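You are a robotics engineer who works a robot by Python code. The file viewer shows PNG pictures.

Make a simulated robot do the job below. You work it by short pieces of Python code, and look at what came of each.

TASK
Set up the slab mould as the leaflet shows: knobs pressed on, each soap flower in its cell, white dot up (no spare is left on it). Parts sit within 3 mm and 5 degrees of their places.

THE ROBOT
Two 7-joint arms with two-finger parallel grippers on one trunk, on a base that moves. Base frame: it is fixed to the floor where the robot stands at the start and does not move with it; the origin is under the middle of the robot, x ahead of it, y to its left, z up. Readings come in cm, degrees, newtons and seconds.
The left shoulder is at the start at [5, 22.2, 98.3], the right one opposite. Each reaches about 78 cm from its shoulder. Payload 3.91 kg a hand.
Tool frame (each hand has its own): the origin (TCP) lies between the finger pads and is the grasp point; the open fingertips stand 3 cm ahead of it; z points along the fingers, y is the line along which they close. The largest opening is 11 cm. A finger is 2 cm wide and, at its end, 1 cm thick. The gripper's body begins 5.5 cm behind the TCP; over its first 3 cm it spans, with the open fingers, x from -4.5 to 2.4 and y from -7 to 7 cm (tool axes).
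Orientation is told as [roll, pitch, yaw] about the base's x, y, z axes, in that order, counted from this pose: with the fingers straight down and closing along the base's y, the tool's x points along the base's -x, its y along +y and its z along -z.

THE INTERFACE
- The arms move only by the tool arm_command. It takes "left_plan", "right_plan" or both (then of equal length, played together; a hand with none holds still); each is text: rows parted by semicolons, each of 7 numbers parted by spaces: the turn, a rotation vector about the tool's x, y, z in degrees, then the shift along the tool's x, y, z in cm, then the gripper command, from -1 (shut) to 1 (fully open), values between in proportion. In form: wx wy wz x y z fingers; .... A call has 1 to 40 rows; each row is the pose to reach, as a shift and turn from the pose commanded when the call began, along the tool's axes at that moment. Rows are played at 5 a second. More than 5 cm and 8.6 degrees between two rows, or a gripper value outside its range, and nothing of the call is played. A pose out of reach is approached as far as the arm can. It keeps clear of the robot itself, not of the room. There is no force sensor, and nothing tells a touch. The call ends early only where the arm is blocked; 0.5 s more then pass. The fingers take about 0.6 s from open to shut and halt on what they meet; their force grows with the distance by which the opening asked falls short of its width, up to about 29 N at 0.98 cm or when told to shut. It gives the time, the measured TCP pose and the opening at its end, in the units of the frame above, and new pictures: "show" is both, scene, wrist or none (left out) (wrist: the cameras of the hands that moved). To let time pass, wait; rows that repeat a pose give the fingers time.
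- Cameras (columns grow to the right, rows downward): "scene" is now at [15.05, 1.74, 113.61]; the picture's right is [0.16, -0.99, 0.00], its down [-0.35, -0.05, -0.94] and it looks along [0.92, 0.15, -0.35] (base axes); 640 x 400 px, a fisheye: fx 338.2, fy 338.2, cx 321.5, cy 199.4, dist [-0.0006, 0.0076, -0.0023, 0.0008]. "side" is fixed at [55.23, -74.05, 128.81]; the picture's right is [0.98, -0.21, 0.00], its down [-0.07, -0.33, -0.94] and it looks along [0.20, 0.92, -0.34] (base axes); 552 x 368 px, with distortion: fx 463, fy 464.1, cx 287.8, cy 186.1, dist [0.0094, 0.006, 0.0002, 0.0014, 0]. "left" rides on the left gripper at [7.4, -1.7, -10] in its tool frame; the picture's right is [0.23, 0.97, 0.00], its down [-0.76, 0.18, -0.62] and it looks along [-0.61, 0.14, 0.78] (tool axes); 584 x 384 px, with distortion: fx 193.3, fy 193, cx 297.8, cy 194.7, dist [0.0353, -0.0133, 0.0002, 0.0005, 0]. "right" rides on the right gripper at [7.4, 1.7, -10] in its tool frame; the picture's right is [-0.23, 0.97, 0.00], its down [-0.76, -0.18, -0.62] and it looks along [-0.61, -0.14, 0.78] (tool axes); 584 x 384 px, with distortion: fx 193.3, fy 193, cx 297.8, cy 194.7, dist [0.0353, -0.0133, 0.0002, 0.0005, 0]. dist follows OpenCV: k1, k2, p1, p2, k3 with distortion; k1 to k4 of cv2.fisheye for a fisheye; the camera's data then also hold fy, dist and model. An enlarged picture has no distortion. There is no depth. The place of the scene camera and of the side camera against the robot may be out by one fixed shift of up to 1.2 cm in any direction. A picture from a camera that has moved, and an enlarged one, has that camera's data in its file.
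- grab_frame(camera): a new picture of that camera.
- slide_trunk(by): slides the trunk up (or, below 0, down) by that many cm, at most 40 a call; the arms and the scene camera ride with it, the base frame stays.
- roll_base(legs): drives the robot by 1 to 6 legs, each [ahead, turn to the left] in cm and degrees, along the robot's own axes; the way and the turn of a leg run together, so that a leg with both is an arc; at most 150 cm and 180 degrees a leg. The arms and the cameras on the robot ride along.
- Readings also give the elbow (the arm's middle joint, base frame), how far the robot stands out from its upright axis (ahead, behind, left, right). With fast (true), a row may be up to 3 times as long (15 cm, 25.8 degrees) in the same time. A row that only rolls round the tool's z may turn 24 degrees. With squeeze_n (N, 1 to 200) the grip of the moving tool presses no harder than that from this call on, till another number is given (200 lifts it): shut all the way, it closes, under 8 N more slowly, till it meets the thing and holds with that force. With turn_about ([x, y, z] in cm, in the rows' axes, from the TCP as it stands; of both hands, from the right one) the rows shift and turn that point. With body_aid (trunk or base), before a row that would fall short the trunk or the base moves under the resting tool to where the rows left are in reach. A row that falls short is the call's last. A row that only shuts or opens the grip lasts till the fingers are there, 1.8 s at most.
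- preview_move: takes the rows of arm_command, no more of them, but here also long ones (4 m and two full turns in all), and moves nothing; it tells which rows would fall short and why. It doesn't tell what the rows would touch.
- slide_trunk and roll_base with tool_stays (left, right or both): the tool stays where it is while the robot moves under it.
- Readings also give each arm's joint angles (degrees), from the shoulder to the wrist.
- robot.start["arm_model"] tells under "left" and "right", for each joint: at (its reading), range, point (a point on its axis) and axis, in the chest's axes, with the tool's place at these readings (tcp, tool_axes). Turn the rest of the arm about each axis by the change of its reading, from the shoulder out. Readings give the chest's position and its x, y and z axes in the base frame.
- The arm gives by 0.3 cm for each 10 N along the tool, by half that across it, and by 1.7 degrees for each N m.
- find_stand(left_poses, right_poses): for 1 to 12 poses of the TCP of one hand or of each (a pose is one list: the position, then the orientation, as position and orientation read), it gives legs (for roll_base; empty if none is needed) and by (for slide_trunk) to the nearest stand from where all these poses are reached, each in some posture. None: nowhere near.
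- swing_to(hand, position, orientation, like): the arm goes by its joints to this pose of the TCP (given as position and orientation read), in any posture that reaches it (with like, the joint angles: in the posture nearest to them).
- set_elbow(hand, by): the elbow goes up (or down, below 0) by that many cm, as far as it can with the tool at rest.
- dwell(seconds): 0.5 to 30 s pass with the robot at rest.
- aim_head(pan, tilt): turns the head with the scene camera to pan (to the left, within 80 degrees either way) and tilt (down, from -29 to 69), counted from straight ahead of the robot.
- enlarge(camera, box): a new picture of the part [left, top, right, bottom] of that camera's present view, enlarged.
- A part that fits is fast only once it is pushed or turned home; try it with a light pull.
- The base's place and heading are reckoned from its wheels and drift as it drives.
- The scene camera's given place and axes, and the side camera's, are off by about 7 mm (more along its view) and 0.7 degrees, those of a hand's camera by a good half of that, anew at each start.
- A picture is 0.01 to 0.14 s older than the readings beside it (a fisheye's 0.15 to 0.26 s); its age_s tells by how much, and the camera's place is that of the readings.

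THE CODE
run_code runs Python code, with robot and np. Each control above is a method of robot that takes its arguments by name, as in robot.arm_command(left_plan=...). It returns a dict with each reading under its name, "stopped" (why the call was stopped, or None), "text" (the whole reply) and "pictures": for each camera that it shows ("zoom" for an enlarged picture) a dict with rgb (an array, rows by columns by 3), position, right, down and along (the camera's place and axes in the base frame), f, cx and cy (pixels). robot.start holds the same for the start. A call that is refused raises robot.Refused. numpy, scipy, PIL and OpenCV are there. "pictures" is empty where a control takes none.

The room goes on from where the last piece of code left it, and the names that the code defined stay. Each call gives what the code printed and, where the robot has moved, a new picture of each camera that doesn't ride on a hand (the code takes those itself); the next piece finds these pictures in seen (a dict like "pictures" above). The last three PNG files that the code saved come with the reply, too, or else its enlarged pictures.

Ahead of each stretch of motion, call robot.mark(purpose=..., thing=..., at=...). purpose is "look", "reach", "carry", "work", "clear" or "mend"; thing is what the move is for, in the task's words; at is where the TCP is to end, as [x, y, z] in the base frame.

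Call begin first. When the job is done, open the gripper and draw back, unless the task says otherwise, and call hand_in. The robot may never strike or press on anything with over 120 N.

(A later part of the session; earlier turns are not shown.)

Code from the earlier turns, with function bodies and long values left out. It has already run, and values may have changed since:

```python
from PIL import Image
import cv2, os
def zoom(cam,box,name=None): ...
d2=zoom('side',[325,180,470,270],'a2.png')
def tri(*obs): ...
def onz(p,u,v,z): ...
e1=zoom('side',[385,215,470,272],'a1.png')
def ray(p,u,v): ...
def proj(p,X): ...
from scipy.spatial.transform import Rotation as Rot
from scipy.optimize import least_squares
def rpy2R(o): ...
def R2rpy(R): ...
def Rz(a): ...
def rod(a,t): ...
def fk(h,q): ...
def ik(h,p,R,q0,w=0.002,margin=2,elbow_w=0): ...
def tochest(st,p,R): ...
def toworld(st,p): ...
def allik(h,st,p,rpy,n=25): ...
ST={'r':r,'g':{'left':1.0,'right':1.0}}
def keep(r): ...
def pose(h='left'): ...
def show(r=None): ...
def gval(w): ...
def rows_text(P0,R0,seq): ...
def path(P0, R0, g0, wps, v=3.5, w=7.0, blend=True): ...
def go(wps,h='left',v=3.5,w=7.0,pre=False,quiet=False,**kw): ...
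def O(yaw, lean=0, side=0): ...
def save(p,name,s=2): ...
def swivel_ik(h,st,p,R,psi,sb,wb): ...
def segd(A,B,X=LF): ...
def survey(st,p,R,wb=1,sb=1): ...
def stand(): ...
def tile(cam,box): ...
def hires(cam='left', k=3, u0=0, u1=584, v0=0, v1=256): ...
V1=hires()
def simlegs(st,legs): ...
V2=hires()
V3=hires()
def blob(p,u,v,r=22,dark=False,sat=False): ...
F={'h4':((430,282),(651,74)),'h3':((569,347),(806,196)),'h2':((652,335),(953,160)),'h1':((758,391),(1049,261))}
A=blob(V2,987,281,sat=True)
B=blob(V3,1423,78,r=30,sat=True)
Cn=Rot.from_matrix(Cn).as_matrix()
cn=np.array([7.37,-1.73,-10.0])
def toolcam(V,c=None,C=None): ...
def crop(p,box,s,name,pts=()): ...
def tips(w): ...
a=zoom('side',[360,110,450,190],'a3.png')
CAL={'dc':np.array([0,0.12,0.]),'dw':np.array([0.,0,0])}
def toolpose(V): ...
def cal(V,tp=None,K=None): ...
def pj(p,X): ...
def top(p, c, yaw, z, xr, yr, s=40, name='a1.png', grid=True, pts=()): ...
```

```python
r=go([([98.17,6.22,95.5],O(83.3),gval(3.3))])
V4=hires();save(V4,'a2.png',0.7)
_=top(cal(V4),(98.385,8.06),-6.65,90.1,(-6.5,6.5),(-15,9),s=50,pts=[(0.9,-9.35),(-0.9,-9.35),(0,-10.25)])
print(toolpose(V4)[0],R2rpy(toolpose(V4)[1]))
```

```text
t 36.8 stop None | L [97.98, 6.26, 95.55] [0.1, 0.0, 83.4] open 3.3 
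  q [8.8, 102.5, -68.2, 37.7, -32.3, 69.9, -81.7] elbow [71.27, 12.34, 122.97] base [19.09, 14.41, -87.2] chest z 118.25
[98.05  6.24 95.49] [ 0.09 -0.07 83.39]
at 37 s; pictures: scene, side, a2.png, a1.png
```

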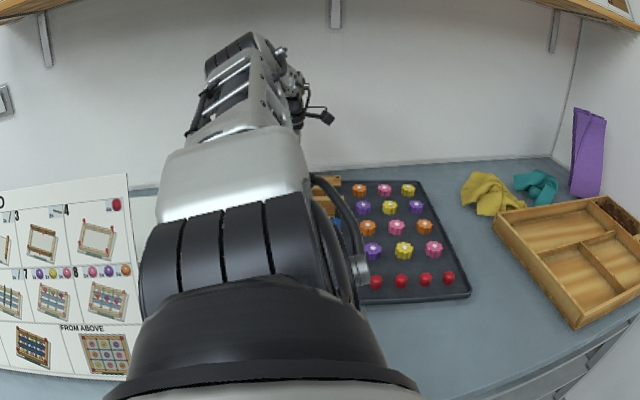

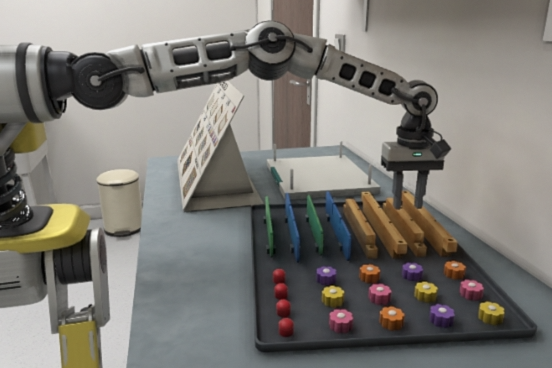

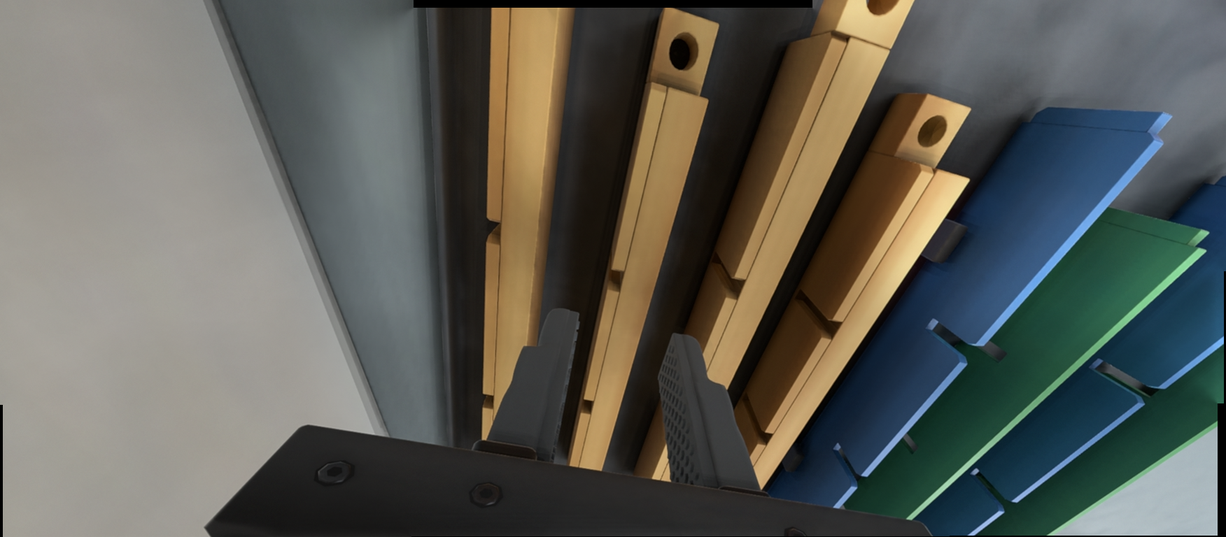

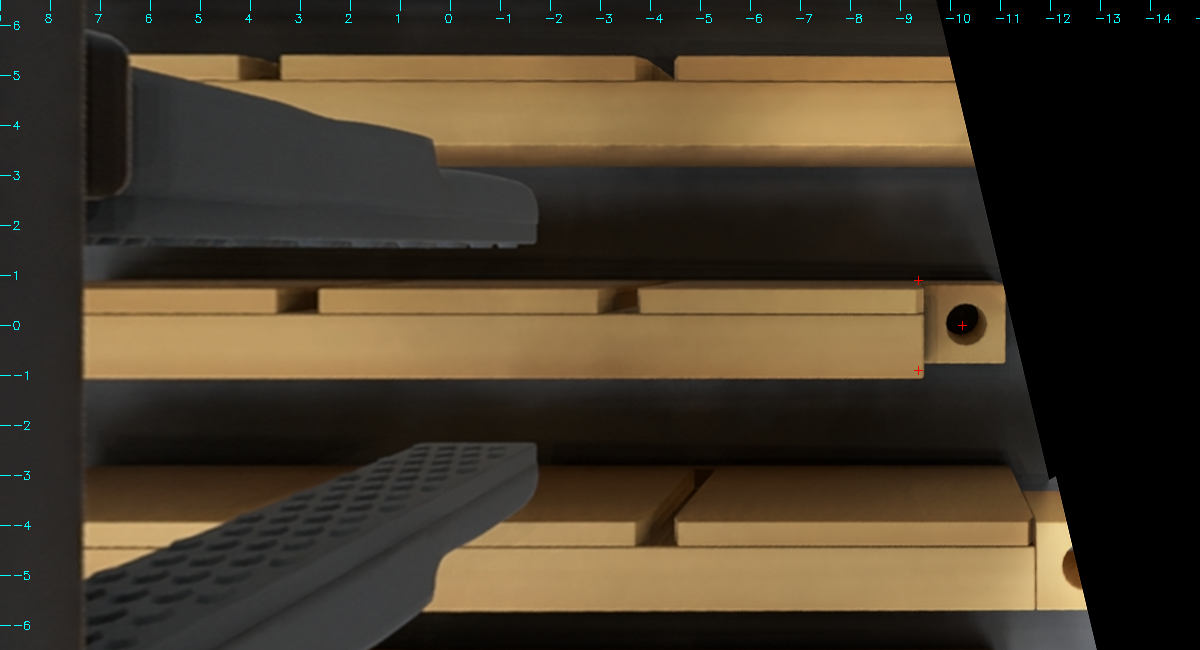

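```python
def seqgo(parts,h='left',quiet=False,pre=False,**kw):
    # parts: list of ('m',waypoints,v) or ('g',opening value,rows); one call
    P0,R0=pose(h);P,R,g=P0,R0,ST['g'][h];seq=[]
    for pt in parts:
        if pt[0]=='m':
            s=path(P,R,g,pt[1],*pt[2:]);seq+=s;P,R,g=s[-1]
        else:
            g=pt[1];seq+=[(P,R,g)]*pt[2]
    txt=rows_text(P0,R0,seq)
    if pre: return robot.preview_move(**{h+'_plan':txt})['text']
    r=keep(robot.arm_command(**{h+'_plan':txt},**kw));ST['g'][h]=g
    if not quiet: show(r)
    return r
P,R=pose()
seqgo([('m',[(P+[0,0,-5.0],None,None)],2.5),('g',-1,1)])
robot.mark(purpose='carry',thing='first short wall',at=[92.5,33,90.5+1.7])
P,R=pose()
print(seqgo([('m',[(P+[0,0,6],None,None),([95,15,102],O(115),None),([93,26,104],O(178.5),None)],3.5)],pre=True))
```

```text
t 38.4 stop None | L [98.05, 6.33, 90.6] [0.1, 0.0, 83.4] open 1.73 
  q [8.7, 95.5, -68.6, 33.3, -33.0, 67.0, -82.7] elbow [71.63, 11.71, 119.27] base [19.09, 14.41, -87.2] chest z 118.24
every row is in reach
at 38 s; pictures: scene, side
```

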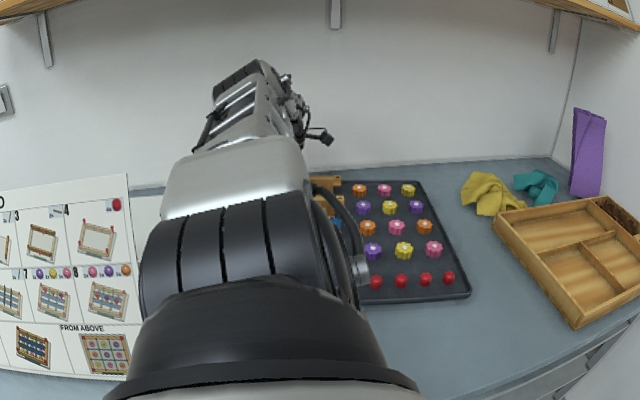

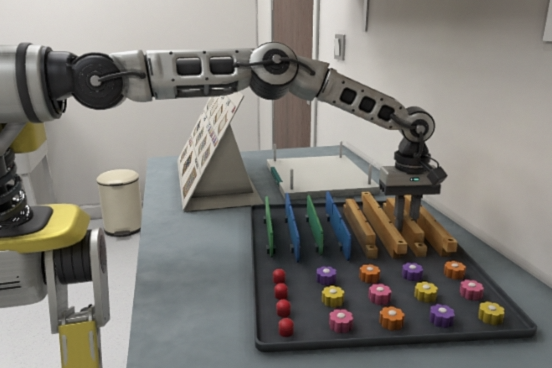

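```python
V5=hires()
r=seqgo([('m',[(P+[0,0,7],None,None),([96,14,102],O(110),None),([93.5,30,104],O(178.5),None)],3.5)])
V6=hires();save(V6,'a1.png',1)
```

```text
t 42.5 stop None | L [93.5, 29.75, 104.0] [-0.2, 0.0, 178.4] open 1.73 
  q [27.7, 122.2, -124.4, 46.9, 2.1, 71.2, -22.6] elbow [67.47, 19.9, 130.69] base [19.09, 14.41, -87.2] chest z 118.21
at 42 s; pictures: scene, side, a1.png
```

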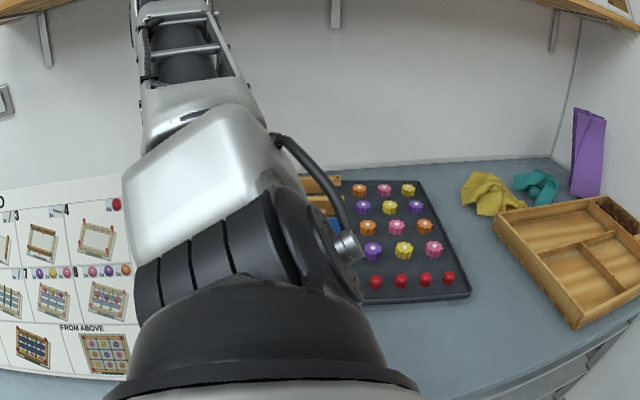

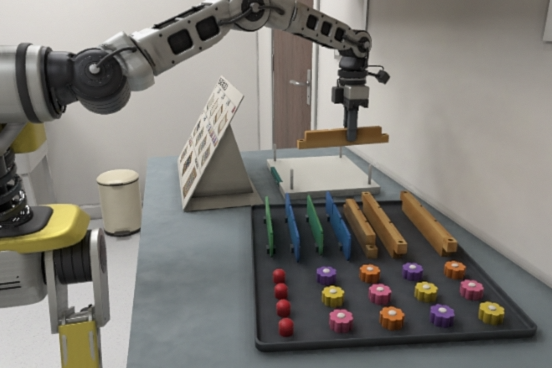

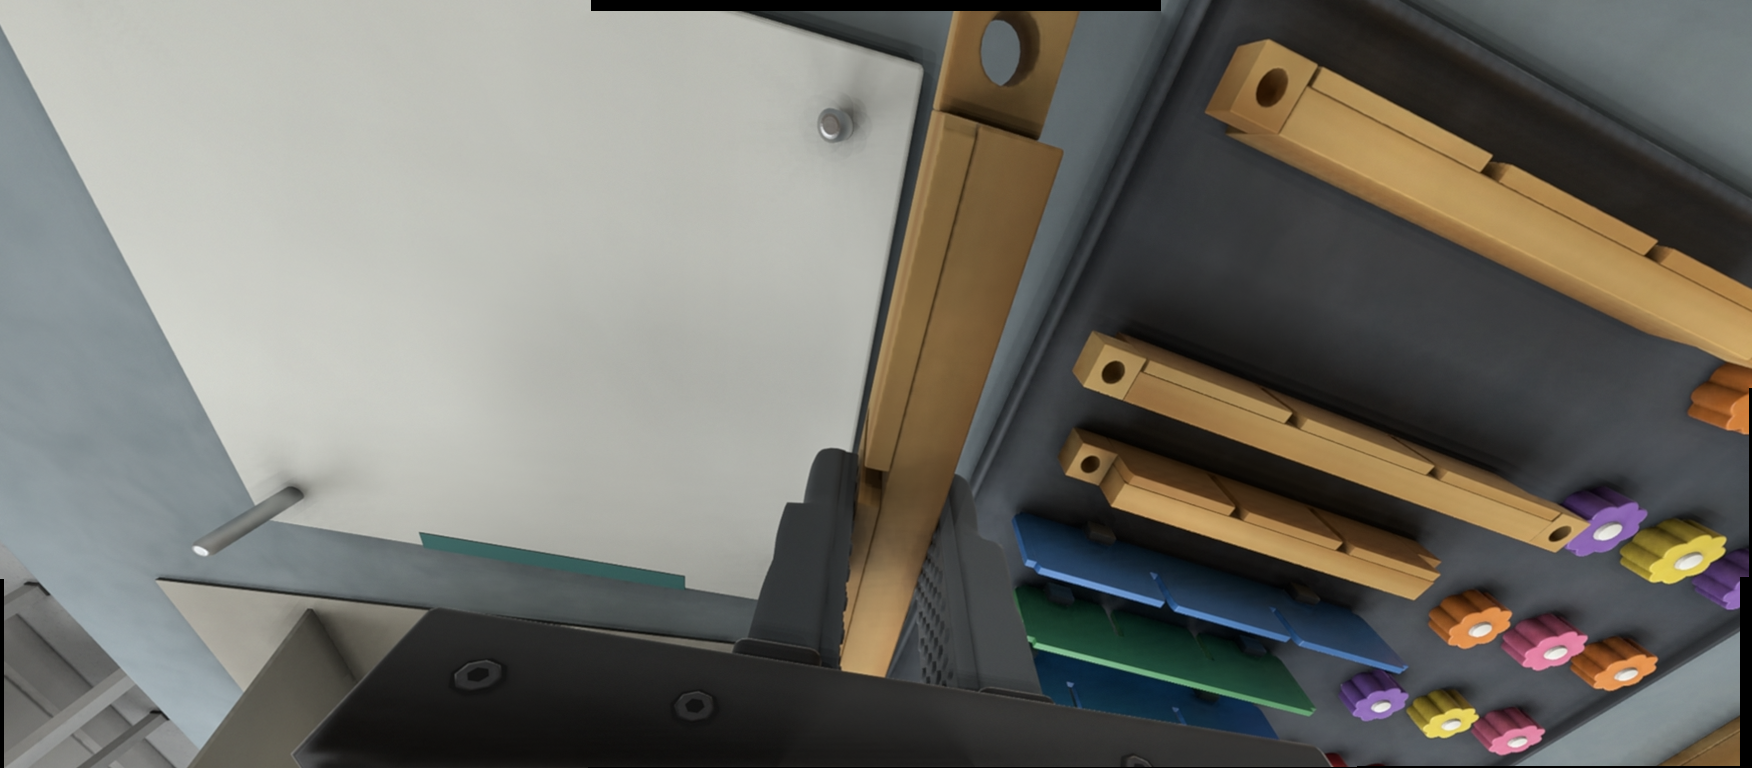

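```python
from scipy.ndimage import map_coordinates,gaussian_filter
def prep(p):
    if 'sm' not in p: p['sm']=np.stack([gaussian_filter(p['rgb'][...,c].astype(np.float32),0.8) for c in range(3)])
    return p['sm']
def edges(p,uv,n,rg,sig=None):
    sm=prep(p);t=np.arange(-rg-1,rg+1.01,0.25);U=uv[:,None,:]+t[None,:,None]*n[:,None,:]
    tg=np.stack([-n[:,1],n[:,0]],1);val=0
    for o in (-1.5,0,1.5):
        Q=U+o*tg[:,None,:];val=val+np.stack([map_coordinates(sm[c],[Q[...,1],Q[...,0]],order=1,mode='nearest') for c in range(3)],-1)/3
    g=np.linalg.norm(val[:,8:]-val[:,:-8],axis=-1)/2;tt=t[4:-4]
    gw=g*np.exp(-tt**2/(2*(sig or rg)**2));k=np.clip(gw.argmax(1),2,len(tt)-3);i=np.arange(len(uv))
    for _ in range(4):
        k=np.clip(k+np.where(g[i,k+1]>g[i,k],1,np.where(g[i,k-1]>g[i,k],-1,0)),2,len(tt)-3)
    a,b,c=g[i,k-2],g[i,k],g[i,k+2];d=np.clip(0.5*(a-c)/np.minimum(a-2*b+c,-1e-6),-1,1)*0.5
    H,W=sm.shape[1:];ok=(uv[:,0]>8)&(uv[:,0]<W-12)&(uv[:,1]>14)&(uv[:,1]<H-4)&(np.abs(tt[k])<rg-0.6)
    return tt[k]+d,b*ok
def circ(p,u,v,z,rad,rgs=(7,4,2.5),gmin=3,dz=None):
    c=onz(p,u,v,z);x=np.array([c[0],c[1],rad]);a=np.linspace(0,2*np.pi,48,endpoint=False)
    mod=lambda x,da=0:pj(p,np.c_[x[0]+x[2]*np.cos(a+da),x[1]+x[2]*np.sin(a+da),0*a+z])
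    for rg in rgs:
        uv=mod(x);t=mod(x,1e-3)-uv;t/=np.linalg.norm(t,axis=1)[:,None];n=np.c_[t[:,1],-t[:,0]]
        d,g=edges(p,uv,n,rg,rg*0.6);w=(g>gmin)*1.0;E=uv+d[:,None]*n
        s=least_squares(lambda y:np.r_[w*((mod(y)-E)*n).sum(1),100*(y[2]-rad)],x,loss='cauchy',f_scale=0.5);x=s.x
    return pj(p,[x[0],x[1],z]),x[2],float(np.median(np.abs(s.fun[:-1][w>0])))
VS={'2':V2,'3':V3,'4':V4,'5':V5,'6':V6}
for V in VS.values(): prep(V)
OB=[]
def addc(name,k,u,v,z,rad):
    uv,rr,e=circ(cal(VS[k]),u,v,z,rad);OB.append((name,k,uv));print(name,k,uv,round(rr,3),round(e,2))
addc('h4R','2',430,282,90.1,.46);addc('h4R','3',651,74,90.1,.46)
addc('h2R','2',652,335,90.1,.46);addc('h2R','3',953,160,90.1,.46);addc('h2R','6',1560,533,90.1,.46)
addc('h3R','2',569,347,88.2,.46);addc('h3R','3',806,196,88.2,.46);addc('h3R','4',976,72,88.2,.46)
addc('h1R','2',758,391,88.2,.46);addc('h1R','3',1049,261,88.2,.46);addc('h1R','4',1332,186,88.2,.46)
for n,a,b in (('f11',(987,281),(1382,707)),('f21',(827,237),(1481,630)),('f31',(654,188),(1609,531)),('f12',(1038,112),(1451,724)),('f22',(856,51),(1556,654))):
    addc(n,'2',*a,88.1,.5);addc(n,'6',*b,88.1,.5)
addc('f11','3',1424,78,88.1,.5)
save(V5,'a1.png',1)
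```

```text
h4R 2 [428.79 282.12] 0.457 0.1
h4R 3 [651.41  74.74] 0.46 0.09
h2R 2 [651.63 335.62] 0.454 0.05
h2R 3 [952.17 160.53] 0.46 0.08
h2R 6 [1559.53  533.47] 0.442 0.09
h3R 2 [567.95 346.93] 0.456 0.05
h3R 3 [805.1  198.23] 0.454 0.09
h3R 4 [976.86  73.91] 0.462 0.22
h1R 2 [757.37 390.78] 0.451 0.07
h1R 3 [1048.51  262.82] 0.456 0.07
h1R 4 [1331.72  187.93] 0.464 0.11
f11 2 [986.3  281.24] 0.509 0.08
f11 6 [1381.7   707.11] 0.501 0.14
f21 2 [827.56 237.15] 0.523 0.24
f21 6 [1481.41  630.5 ] 0.501 0.16
f31 2 [654.38 189.08] 0.553 0.29
f31 6 [1609.41  532.11] 0.5 0.12
f12 2 [1038.73  111.87] 0.501 0.21
f12 6 [1451.56  725.46] 0.505 0.22
f22 2 [854.9   51.22] 0.498 0.08
f22 6 [1556.53  653.64] 0.502 0.17
f11 3 [1422.52   77.43] 0.494 0.13
at 42 s; pictures: a1.png
```

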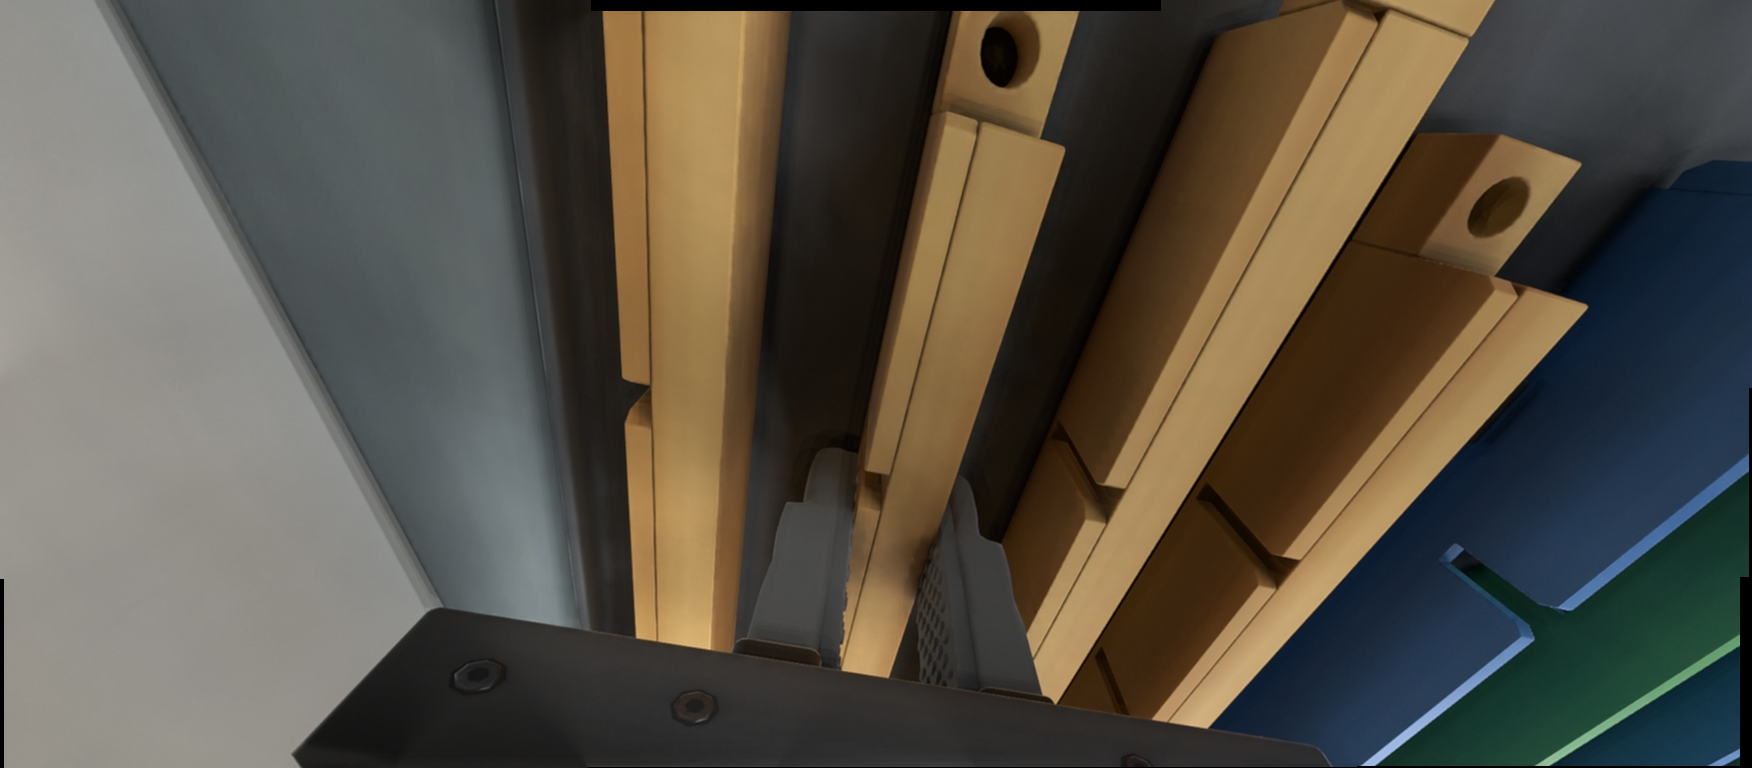

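```python
addc('h4L','6',1272,87,90.1,.455);addc('h2L','6',1113,372,90.1,.455);addc('h1L','6',1090,464,88.2,.455);addc('h1R','5',1499,207,88.2,.455)
TIP=[(10.97,(666,413),(1,-1)),(10.97,(1102,506),(1,1)),(5.02,(791.6,440),(1,-1)),(5.02,(994.3,483.5),(1,1))]
def bundle(VS,OB,zc,extra=None):
    names=sorted({o[0] for o in OB});ks=list(VS);tp={k:toolpose(VS[k]) for k in ks};cl=sorted({zc(n)[0] for n in names})
    X0=[]
    for n in names:
        o=[o for o in OB if o[0]==n][0];X0.append(onz(cal(VS[o[1]]),*o[2],zc(n)[1])[:2])
    z0=[[zc(n)[1] for n in names if zc(n)[0]==c][0] for c in cl]
    x0=np.r_[np.zeros(6),0.05,np.zeros(6*len(ks)),z0,np.ravel(X0)]
    def un(x):
        K={'dc':x[:3],'dw':x[3:6]};D=x[7:7+6*len(ks)].reshape(-1,6);i=7+6*len(ks);Z=dict(zip(cl,x[i:i+len(cl)]));XY=x[i+len(cl):].reshape(-1,2)
        TP={k:(tp[k][0]+D[j,:3],Rot.from_rotvec(D[j,3:],degrees=True).as_matrix()@tp[k][1]) for j,k in enumerate(ks)}
        return K,D,Z,{n:np.r_[XY[j],Z[zc(n)[0]]] for j,n in enumerate(names)},TP
    def f(x):
        K,D,Z,X,TP=un(x);C={k:cal(VS[k],TP[k],K) for k in ks}
        r=[(pj(C[k],X[n])-uv)/0.3 for n,k,uv in OB]
        tc=cal(V2,(np.zeros(3),np.eye(3)),K)
        r+=[(pj(tc,[s[0],s[1]*(w/2+x[6]),3])-uv)/1.5 for w,uv,s in TIP]
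        r+=[K['dc']/0.25,K['dw']/0.3,[(x[6]-0.05)/0.05],(D[:,:3]/0.06).ravel(),(D[:,3:]/0.1).ravel()]
        return np.concatenate(r)
    s=least_squares(f,x0,loss='soft_l1');K,D,Z,X,TP=un(s.x)
    sd=np.sqrt(np.diag(np.linalg.inv(s.jac.T@s.jac)))
    print('K',K,s.x[6].round(3),'sd',sd[:6],'\nD',D,'\nZ',Z,'rms',np.sqrt(np.mean(s.fun[:2*len(OB)]**2))*0.3,'tips',s.fun[2*len(OB):2*len(OB)+8]*1.5)
    return K,X,TP
zc=lambda n:('fl',88.1) if n[0]=='f' else ('hi',90.1) if n[1] in '24' else ('lo',88.2)
K1,X1,TP1=bundle(VS,OB,zc)
for n,x in X1.items(): print(n,x)
print(np.linalg.norm(X1['h4L']-X1['h4R']),np.linalg.norm(X1['h2L']-X1['h2R']),np.linalg.norm(X1['h1L']-X1['h1R']))
```

```text
h4L 6 [1271.4    87.55] 0.46 0.08
h2L 6 [1112.79  372.07] 0.455 0.04
h1L 6 [1089.79  464.01] 0.45 0.05
h1R 5 [1497.87  207.94] 0.467 0.21
K {'dc': array([-0.05,  0.12, -0.11]), 'dw': array([-0.13,  0.32, -0.08])} 0.05 sd [0.06 0.04 0.1  0.11 0.11 0.13] 
D [[-0.02  0.01  0.01 -0.01 -0.    0.03]
 [-0.05 -0.02  0.   -0.03  0.04 -0.04]
 [ 0.03  0.04  0.03  0.    0.01 -0.01]
 [ 0.04 -0.01 -0.03  0.01 -0.02  0.01]
 [-0.   -0.02 -0.01  0.01  0.    0.01]] 
Z {'fl': np.float64(88.25335757679461), 'hi': np.float64(90.24733289878824), 'lo': np.float64(88.25119752964618)} rms 0.15049031725156736 tips [-0.89 -0.2   0.13  0.3   0.89  0.05 -0.2  -0.31]
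f11 [77.14 -7.72 88.25]
f12 [ 76.41 -13.95  88.25]
f21 [84.55 -8.58 88.25]
f22 [ 83.84 -14.82  88.25]
f31 [91.96 -9.44 88.25]
h1L [90.11 19.17 88.25]
h1R [87.77 -1.24 88.25]
h2L [94.96 20.85 90.25]
h2R [92.11 -3.99 90.25]
h3R [96.99 -2.31 88.25]
h4L [104.17  19.79  90.25]
h4R [101.34  -5.07  90.25]
25.018317126302417 25.001646260269286 20.541532150396442
at 42 s; pictures: none, as the robot has not moved
```

```python
CAL=K1
a=zoom('left',[255,0,365,60],'a1.png');Z6a=a
b=zoom('left',[50,145,130,200],'a2.png');Z6b=b
c=zoom('side',[285,115,395,200],'a3.png');SZ6=c
```

```text
at 42 s; pictures: a1.png, a2.png, a3.png
```

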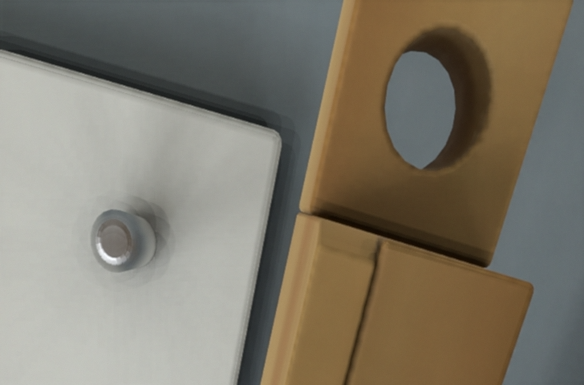

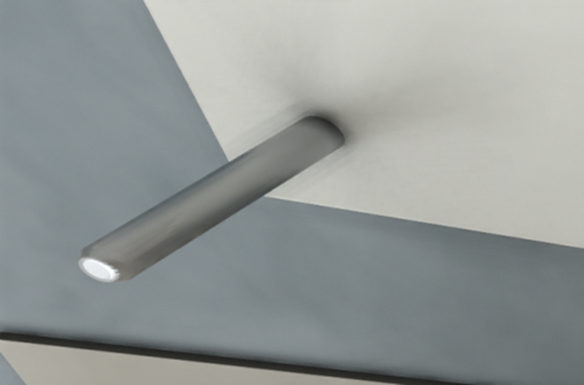

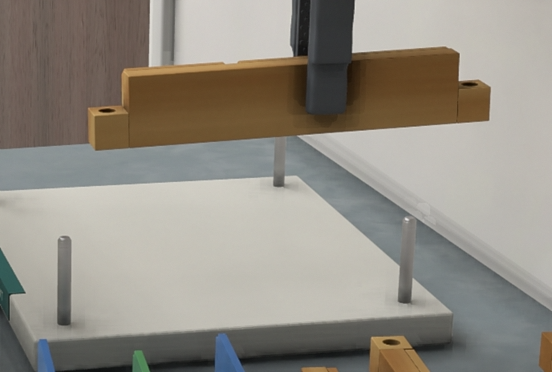

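```python
tp6=TP1['6'];Ca=cal(Z6a,tp6);Cb=cal(Z6b,tp6);C6=cal(V6,tp6)
for zt_ in (92.9,93.2):
    BR=onz(Ca,116,241,zt_);FL=onz(Cb,98,270,zt_);print(zt_,BR,FL,np.linalg.norm(BR-FL),np.hypot(20.5,25))
for zb_ in (87.9,88.2): print(zb_,'BR base',onz(Ca,130,241,zb_),'FL base',onz(Cb,323,134,zb_),'corner BR',onz(Ca,280,132,zb_))
print('pin dia',np.linalg.norm(onz(Ca,91,238,92.8)-onz(Ca,143,250,92.8)),'tip flat',np.linalg.norm(onz(Ca,100,238,93)-onz(Ca,133,244,93)))
def lineworld(p,a,b,z):
    A=onz(p,*a,z);B=onz(p,*b,z);return A,B,np.degrees(np.arctan2(*(A-B)[1::-1]))
def fitline(p,a,b,rg=4,n=30):
    a=np.array(a,float);b=np.array(b,float)
    for r_ in (rg,2.5):
        t=np.linspace(0,1,n)[:,None];uv=a+(b-a)*t;d=(b-a)/np.linalg.norm(b-a);nn=np.tile([d[1],-d[0]],(n,1))
        e,g=edges(p,uv,nn,r_);ok=g>2
        s=least_squares(lambda x:(x[0]+(x[1]-x[0])*t[:,0]-e)[ok],[0,0],loss='cauchy',f_scale=0.3).x
        a=a+s[0]*nn[0];b=b+s[1]*nn[0]
    return a,b
print('right edge',lineworld(C6,*fitline(C6,(920,80),(855,440)),88.1))
print('front edge',lineworld(C6,*fitline(C6,(750,598),(285,523)),88.1))
print('left edge',lineworld(C6,*fitline(C6,(10,45),(245,485)),88.1))
print('back edge',lineworld(C6,*fitline(C6,(900,59),(760,18)),88.1))
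Ct=cal(V6,(np.zeros(3),np.eye(3)))
l1=fitline(Ct,(1058,162),(890,665));l2=fitline(Ct,(973,135),(892,465),rg=3)
for z in (0.25,0.35): print(z,lineworld(Ct,*l1,z),lineworld(Ct,*l2,z))
print('hole',onz(cal(Z6a,(np.zeros(3),np.eye(3))),438,97,2.3), TP1['5'][0])
```

```text
92.9 [100.5   32.92  92.9 ] [80.04 58.43 92.9 ] 32.69920225399099 32.33032632065442
93.2 [100.5  32.9  93.2] [80.33 58.05 93.2 ] 32.23674074863434 32.33032632065442
87.9 BR base [100.48  33.07  87.9 ] FL base [80.16 58.23 87.9 ] corner BR [102.64  30.54  87.9 ]
88.2 BR base [100.48  33.04  88.2 ] FL base [80.39 57.92 88.2 ] corner BR [102.62  30.55  88.2 ]
pin dia 0.838843756976915 tip flat 0.5246271427914123
right edge (array([102.24,  30.49,  88.1 ]), array([88.96, 30.66, 88.1 ]), np.float64(-0.7090207422593355))
front edge (array([78.05, 34.99, 88.1 ]), array([78.33, 59.25, 88.1 ]), np.float64(-90.6622006786343))
left edge (array([97.02, 60.1 , 88.1 ]), array([80.34, 60.31, 88.1 ]), np.float64(-0.7309582047800868))
back edge (array([102.65,  31.31,  88.1 ]), array([102.7 ,  35.94,  88.1 ]), np.float64(-90.60973680889683))
0.25 (array([7.48, 0.88, 0.25]), array([-3.22,  0.79,  0.25]), np.float64(0.4829451572313521)) (array([ 7.49, -0.43,  0.25]), array([ 2.25, -0.45,  0.25]), np.float64(0.26463836322021567))
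0.35 (array([7.48, 0.9 , 0.35]), array([-3.32,  0.81,  0.35]), np.float64(0.482945157231352)) (array([ 7.49, -0.41,  0.35]), array([ 2.2 , -0.44,  0.35]), np.float64(0.2646383632202149))
hole [8.72 0.   2.3 ] [98.06  6.34 90.53]
at 42 s; pictures: none, as the robot has not moved
```

```python
TZ=(np.zeros(3),np.eye(3))
def trace(p,z,y0,xs,dark=False,rg=4):
    # lateral place of an edge (or dark seam) that runs along x, in the camera's frame p
    X=np.c_[xs,0*xs+y0,0*xs+z];uv=pj(p,X);d=pj(p,X+[0,0.01,0])-uv;sc=np.linalg.norm(d,axis=1)/0.01;n=d/np.linalg.norm(d,axis=1)[:,None]
    if dark:
        t=np.arange(-rg,rg+.01,0.1);U=uv[:,None]+t[None,:,None]*n[:,None];val=map_coordinates(prep(p)[0],[U[...,1],U[...,0]],order=3);e=t[val.argmin(1)]
    else: e,g=edges(p,uv,n,rg)
    return y0+e/sc
xs=np.linspace(7,-3,11)
for V in (V5,V6):
    Ct=cal(V,TZ);print(trace(Ct,0.28,0.85,xs).round(3),'\n',trace(Ct,0.28,-0.42,xs,True).round(3))
np.set_printoptions(precision=3)
for V in (V5,V6):
    Ct=cal(V,TZ);print(trace(Ct,0.28,0.85,xs),'\n',trace(Ct,0.28,-0.42,xs,True))
_=top(Ct,(0,0),0,0.28,(-4,10),(-2.5,2.5),s=70,pts=[(x,y) for x in (-3,0,3,7) for y in (-.9,.9)])
```

```text
[0.9  0.9  0.9  0.9  0.9  0.89 0.89 0.94 0.89 0.9  0.9 ] 
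 [-0.38 -0.38 -0.39 -0.38 -0.38 -0.4  -0.38 -0.38 -0.38 -0.38 -0.52]
[0.88 0.87 0.86 0.85 0.85 0.84 0.82 0.79 0.8  0.81 0.8 ] 
 [-0.4  -0.4  -0.41 -0.41 -0.41 -0.5  -0.42 -0.43 -0.44 -0.43 -0.52]
[0.895 0.895 0.896 0.895 0.896 0.893 0.89  0.941 0.893 0.898 0.9  ] 
 [-0.383 -0.382 -0.385 -0.382 -0.382 -0.404 -0.38  -0.38  -0.378 -0.379 -0.52 ]
[0.88  0.872 0.863 0.855 0.847 0.842 0.82  0.792 0.804 0.807 0.8  ] 
 [-0.401 -0.404 -0.407 -0.413 -0.414 -0.5   -0.422 -0.427 -0.436 -0.434 -0.52 ]
at 42 s; pictures: a1.png
```

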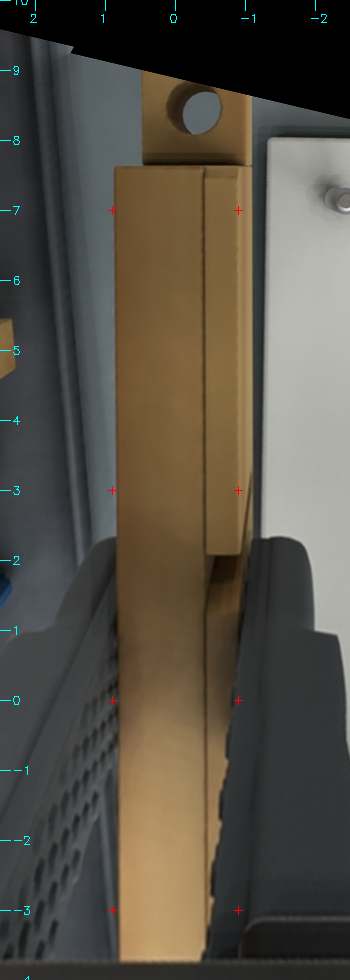

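```python
def onplane(p,u,v,P0,n):
    o,d=ray(p,u,v);n=np.array(n,float);return o+d*((np.array(P0)-o)@n)/(d@n)
P6,R6=tp6
face=P6+R6@[0,0.9,0];n=R6[:,1]
a,b=fitline(SZ6,(140,146.5),(300,135.5));A=onplane(SZ6,*a,face,n);B=onplane(SZ6,*b,face,n);print('bottom',A,B,np.degrees(np.arctan2(B[2]-A[2],B[0]-A[0])))
a,b=fitline(SZ6,(100,149.5),(480,122));A=onplane(SZ6,*a,face,n);B=onplane(SZ6,*b,face,n);print('bottom',A,B,np.degrees(np.arctan2(B[2]-A[2],B[0]-A[0])))
print('pins',onplane(SZ6,64,238,[80,33.14,0],[0,1,0]),onplane(SZ6,410,218,[100.5,32.9,0],[0,1,0]))
print('tip',onplane(SZ6,327,117,P6+R6@[0,1.6,0],n),P6,R2rpy(R6))
r=keep(robot.dwell(seconds=1.0));V6b=hires(u0=195,u1=390)
Ct=cal(V6b,TZ);print(trace(Ct,0.28,0.85,xs),'\n',trace(Ct,0.28,-0.42,xs,True))
```

```text
bottom [83.126 29.219 99.694] [92.155 28.966 99.921] 1.4413186826017725
bottom [80.906 29.281 99.635] [102.618  28.672 100.19 ] 1.4623594209186364
pins [79.804 33.14  93.498] [100.604  32.9    93.371]
tip [ 93.403  28.226 101.041] [ 93.47   29.811 103.992] [ -0.252  -0.004 178.399]
[0.878 0.871 0.864 0.855 0.847 0.84  0.814 0.784 0.805 0.803 0.793] 
 [-0.401 -0.404 -0.407 -0.413 -0.414 -0.5   -0.422 -0.427 -0.434 -0.442 -0.52 ]
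at 43 s; pictures: scene, side, 174_zoom.png, 175_zoom.png, 176_zoom.png
```

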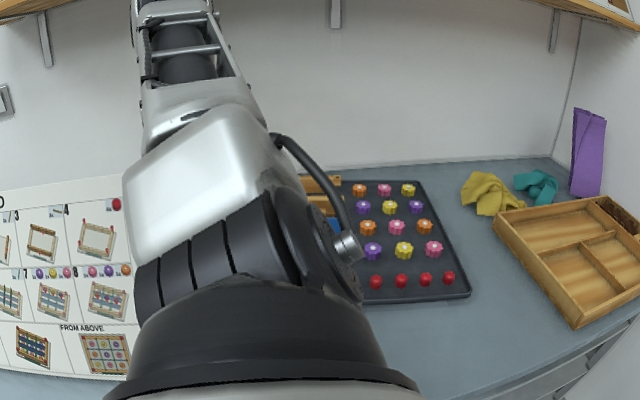

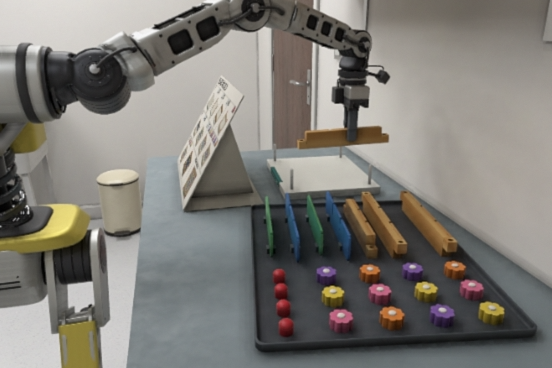

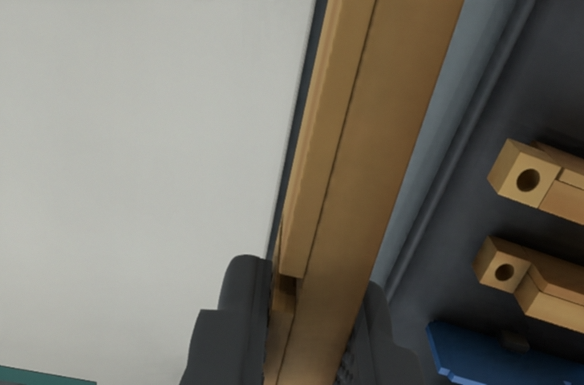

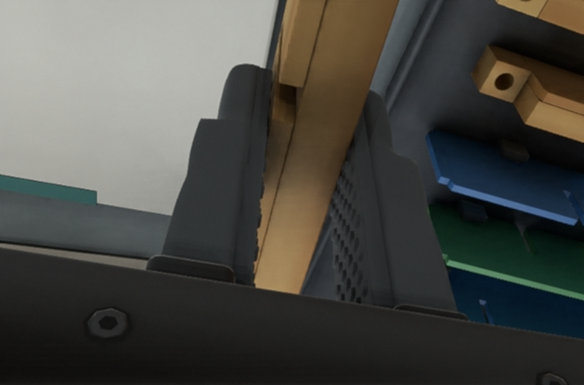

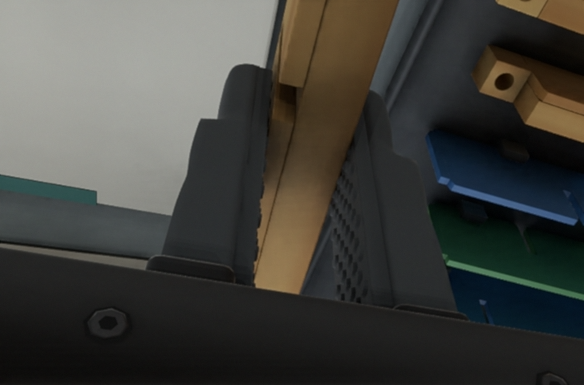

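```python
def seqgo(parts,h='left',quiet=False,pre=False,frm=None,**kw):
    P0,R0=frm or pose(h);P,R,g=P0,R0,ST['g'][h];seq=[]
    for pt in parts:
        if pt[0]=='m':
            s=path(P,R,g,pt[1],*pt[2:]);seq+=s;P,R,g=s[-1]
        else:
            g=pt[1];seq+=[(P,R,g)]*pt[2]
    txt=rows_text(P0,R0,seq)
    if pre: return robot.preview_move(**{h+'_plan':txt})['text']
    r=keep(robot.arm_command(**{h+'_plan':txt},**kw));ST['g'][h]=g;ST['cmd']=(P,R)
    if not quiet: show(r)
    return r
def Ry(a): return Rot.from_euler('y',a,degrees=True).as_matrix()
def Rx(a): return Rot.from_euler('x',a,degrees=True).as_matrix()
def toolfor(Pw,Rw,ph,Rh):
    R=Rw@Rh.T;return np.array(Pw,float)-R@np.array(ph,float),R
ph=np.array([8.78,-0.01,4.22]);Rh=Ry(1.9)
print(Rh@[-1,0,0])
Pt,Rt=toolfor([100.5,32.9,93.13+0.7],O(180-0.68),ph,Rh);print(Pt,R2rpy(Rt))
r=seqgo([('m',[(Pt+[0,0,1.5],Rt,None),(Pt,Rt,None)],2.5)],frm=tp6)
V7=hires();Z7=zoom('left',[280,0,390,60],'a1.png');SZ7=zoom('side',[280,140,390,210],'a2.png');print(toolpose(V7)[0],R2rpy(toolpose(V7)[1]))
Ct=cal(V7,TZ);print(trace(Ct,0.28,0.85,xs),'\n',trace(Ct,0.28,-0.42,xs,True))
save(V7,'a3.png',0.7)
```

```text
[-0.999  0.     0.033]
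[91.865 32.992 98.339] [  0.    -1.9  179.32]
t 44.8 stop None | L [91.96, 32.98, 98.51] [0.0, -1.9, 179.4] open 1.73 
  q [40.4, 119.2, -136.7, 45.9, 1.6, 67.7, -24.8] elbow [68.09, 21.69, 127.29] base [19.09, 14.41, -87.2] chest z 118.21
[91.927 33.014 98.428] [ -0.064  -1.892 179.356]
[0.88  0.873 0.863 0.855 0.85  0.841 0.82  0.793 0.822 0.792 0.791] 
 [-0.398 -0.404 -0.405 -0.413 -0.412 -0.5   -0.422 -0.427 -0.436 -0.434 -0.52 ]
at 45 s; pictures: scene, side, a1.png, a2.png, a3.png
```

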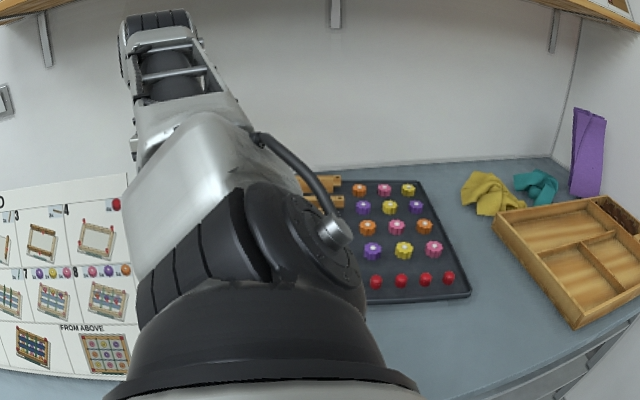

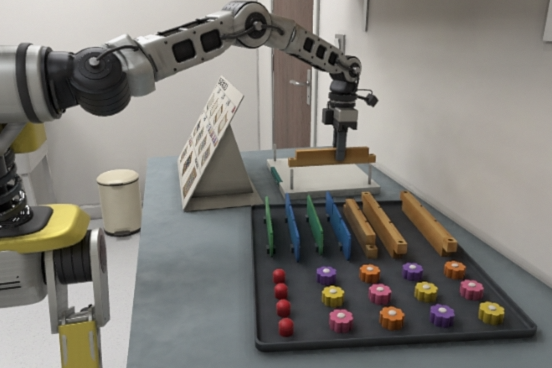

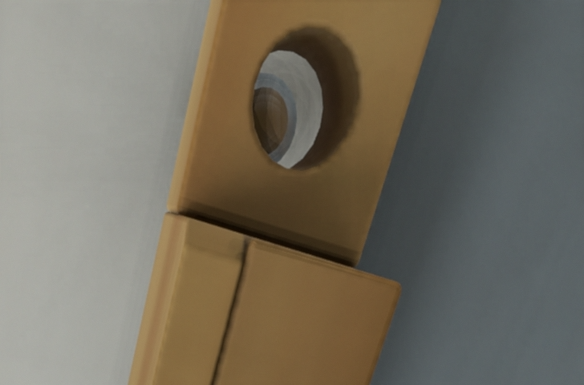

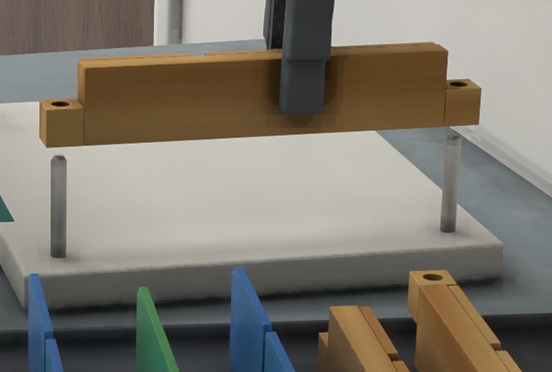

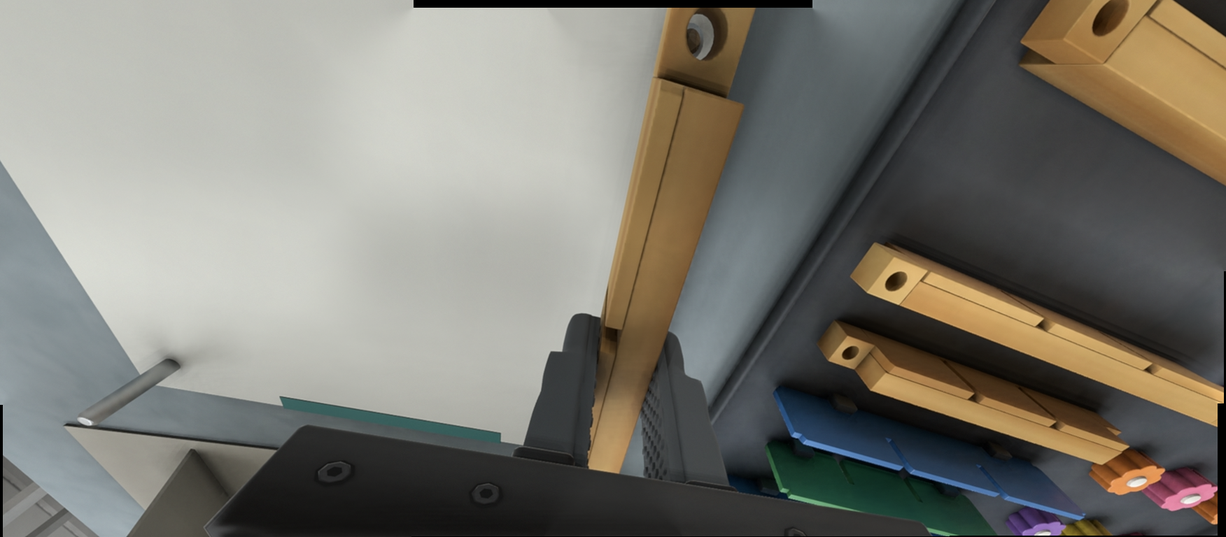

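```python
tp7=toolpose(V7);C7=cal(V7,tp7);Cz=cal(Z7,tp7)
hb=tp7[0]+tp7[1]@ph
uvp,rr,e=circ(Cz,267,120,93.13,0.245,rgs=(6,4));print(uvp,rr,e)
uvh,rr,e=circ(Cz,282,110,hb[2],0.455,rgs=(5,3));print(uvh,rr,e)
uvt,rr,e=circ(Cz,306,98,hb[2]+2,0.455,rgs=(5,3));print(uvt,rr,e)
print('pin',onz(Cz,*uvp,93.13),'hole bottom',onz(Cz,*uvh,hb[2]),'hole top',onz(Cz,*uvt,hb[2]+2),'model',hb)
print('front edge',lineworld(C7,*fitline(C7,(395,579),(235,555)),88.15))
print('label',lineworld(C7,*fitline(C7,(705,617),(410,569)),88.15))
print('left edge',lineworld(C7,*fitline(C7,(15,253),(190,522)),88.15))
print('label V6',lineworld(C6,*fitline(C6,(675,574),(430,535)),88.15))
print('FL pin',onz(C7,121,601,93.13))
print('wall yaw',np.degrees(np.arctan2(tp7[1][1,0],tp7[1][0,0])))
```

```text
[266.563 119.677] 0.22711139449621195 0.7115498481426792
[277.058 112.57 ] 0.4554502208016106 0.16729962478490484
[305.289 100.101] 0.4590769096200823 0.3924989738699886
pin [100.515  32.908  93.13 ] hole bottom [100.541  32.906  93.921] hole top [100.539  32.919  95.921] model [100.563  32.932  93.921]
front edge (array([78.288, 52.986, 88.15 ]), array([78.359, 59.346, 88.15 ]), np.float64(-90.64177971101934))
label (array([79.01 , 39.232, 88.15 ]), array([79.151, 52.113, 88.15 ]), np.float64(-90.62518251826506))
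left edge (array([90.025, 60.232, 88.15 ]), array([79.811, 60.357, 88.15 ]), np.float64(-0.7031190416121987))
label V6 (array([79.031, 39.203, 88.15 ]), array([79.177, 51.91 , 88.15 ]), np.float64(-90.65968538210184))
FL pin [80.277 58.24  93.13 ]
wall yaw -0.6438831551181858
at 45 s; pictures: none, as the robot has not moved
```

```python
def rel(d,v=2.0,g=None,quiet=False,R=None,**kw):
    P,R0=ST.get('est') or pose()
    return seqgo([('m',[(P+np.array(d,float),R if R is None else R@R0,g)],v)],frm=(P,R0),quiet=quiet,**kw)
r=seqgo([('m',[(tp7[0]+[-0.03,0,-1.7],None,None)],1.0)],frm=tp7)
a=zoom('side',[280,140,390,210],'a2.png');b=zoom('left',[280,0,390,60],'a1.png')
```

```text
t 46.0 stop None | L [91.75, 32.92, 96.69] [-0.1, -2.0, 179.4] open 1.73 
  q [43.0, 118.0, -138.9, 46.0, 1.5, 65.9, -24.8] elbow [67.98, 22.04, 126.9] base [19.09, 14.41, -87.2] chest z 118.21
at 46 s; pictures: scene, side, a2.png, a1.png
```

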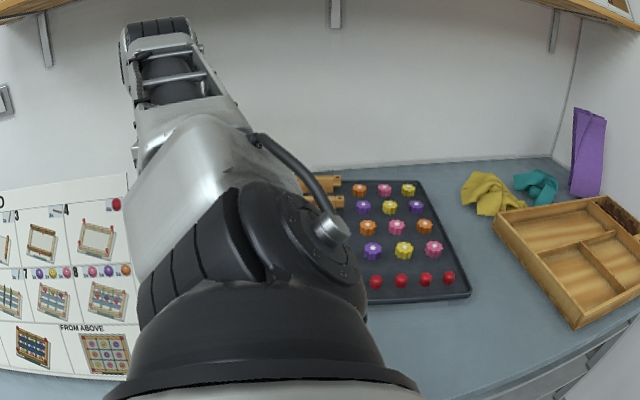

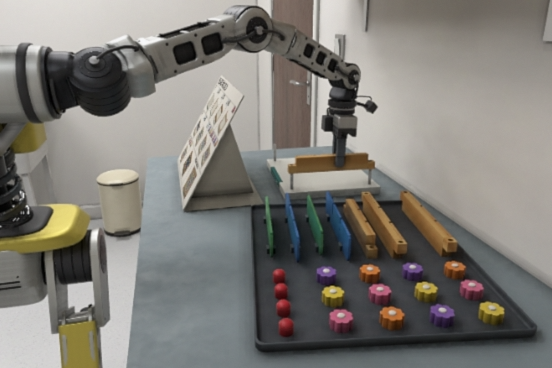

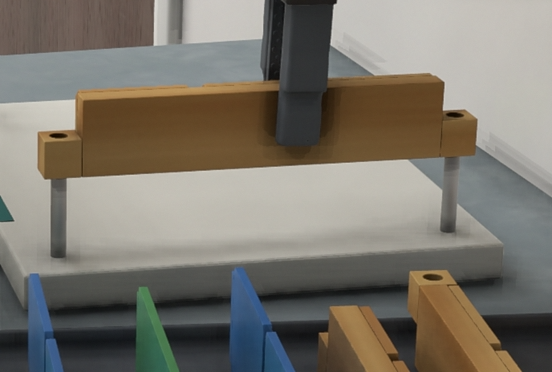

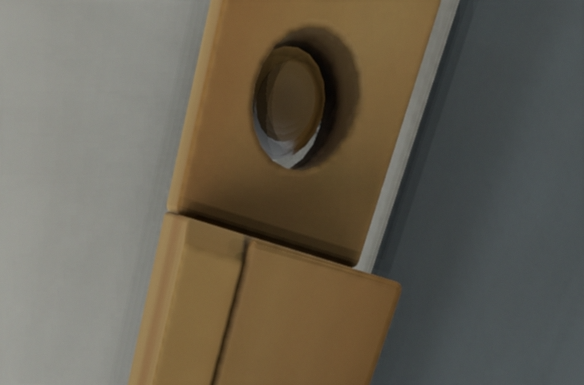

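```python
Pc,Rc=ST['cmd']
r=seqgo([('m',[(Pc+[0,0,-4.08],None,None)],1.6)],frm=ST['cmd'])
robot.mark(purpose='clear',thing='first short wall',at=list(Pc+[0,0,3]))
r=seqgo([('g',gval(3.3),1)],frm=ST['cmd'],quiet=True)
V8=hires();save(V8,'a1.png',0.7);a=zoom('side',[280,140,390,210],'a2.png')
for st in [(18.9,33,-88.4,118),(18.8,38,-88.4,118),(18.8,42,-88.4,118)]:
    print(st)
    for n,p,y in [('w1',[88.94,8.97,90.7],263),('left',[90.55,58,92.6],179.3),('front',[80.15,45.6,92.6],269)]: print('  ',n,survey(st,p,O(y)))
```

```text
t 47.5 stop None | L [91.84, 32.98, 92.63] [0.0, -2.0, 179.4] open 1.73 
  q [57.6, 118.0, -141.8, 44.2, -10.8, 62.7, -20.1] elbow [68.09, 23.7, 123.77] base [19.09, 14.41, -87.2] chest z 118.28
(18.9, 33, -88.4, 118)
   w1 psi -25..55  best c 15.7 Ez 127 q [-46. 122. -39.  62.  -0.  49. 105.]
   left none
   front psi -65..30  best c 9.8 Ez 134 q [  26.  133. -124.   94.   -0.   34.   65.]
(18.8, 38, -88.4, 118)
   w1 psi -10..45  best c 13.1 Ez 125 q [-58. 123. -28.  52.  -0.  55. 110.]
   left psi 10..40  best c 9.7 Ez 124 q [  60.  122. -143.   46.  -11.   60.  -22.]
   front psi -60..40  best c 10.0 Ez 135 q [  18.  132. -114.   98.   -0.   31.   72.]
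(18.8, 42, -88.4, 118)
   w1 none
   left psi -55..45  best c 11.6 Ez 126 q [  44.  119. -138.   55.   -0.   55.  -23.]
   front psi -60..45  best c 10.1 Ez 136 q [  12.  131. -105.  101.   -0.   29.   77.]
at 48 s; pictures: scene, side, a1.png, a2.png
```

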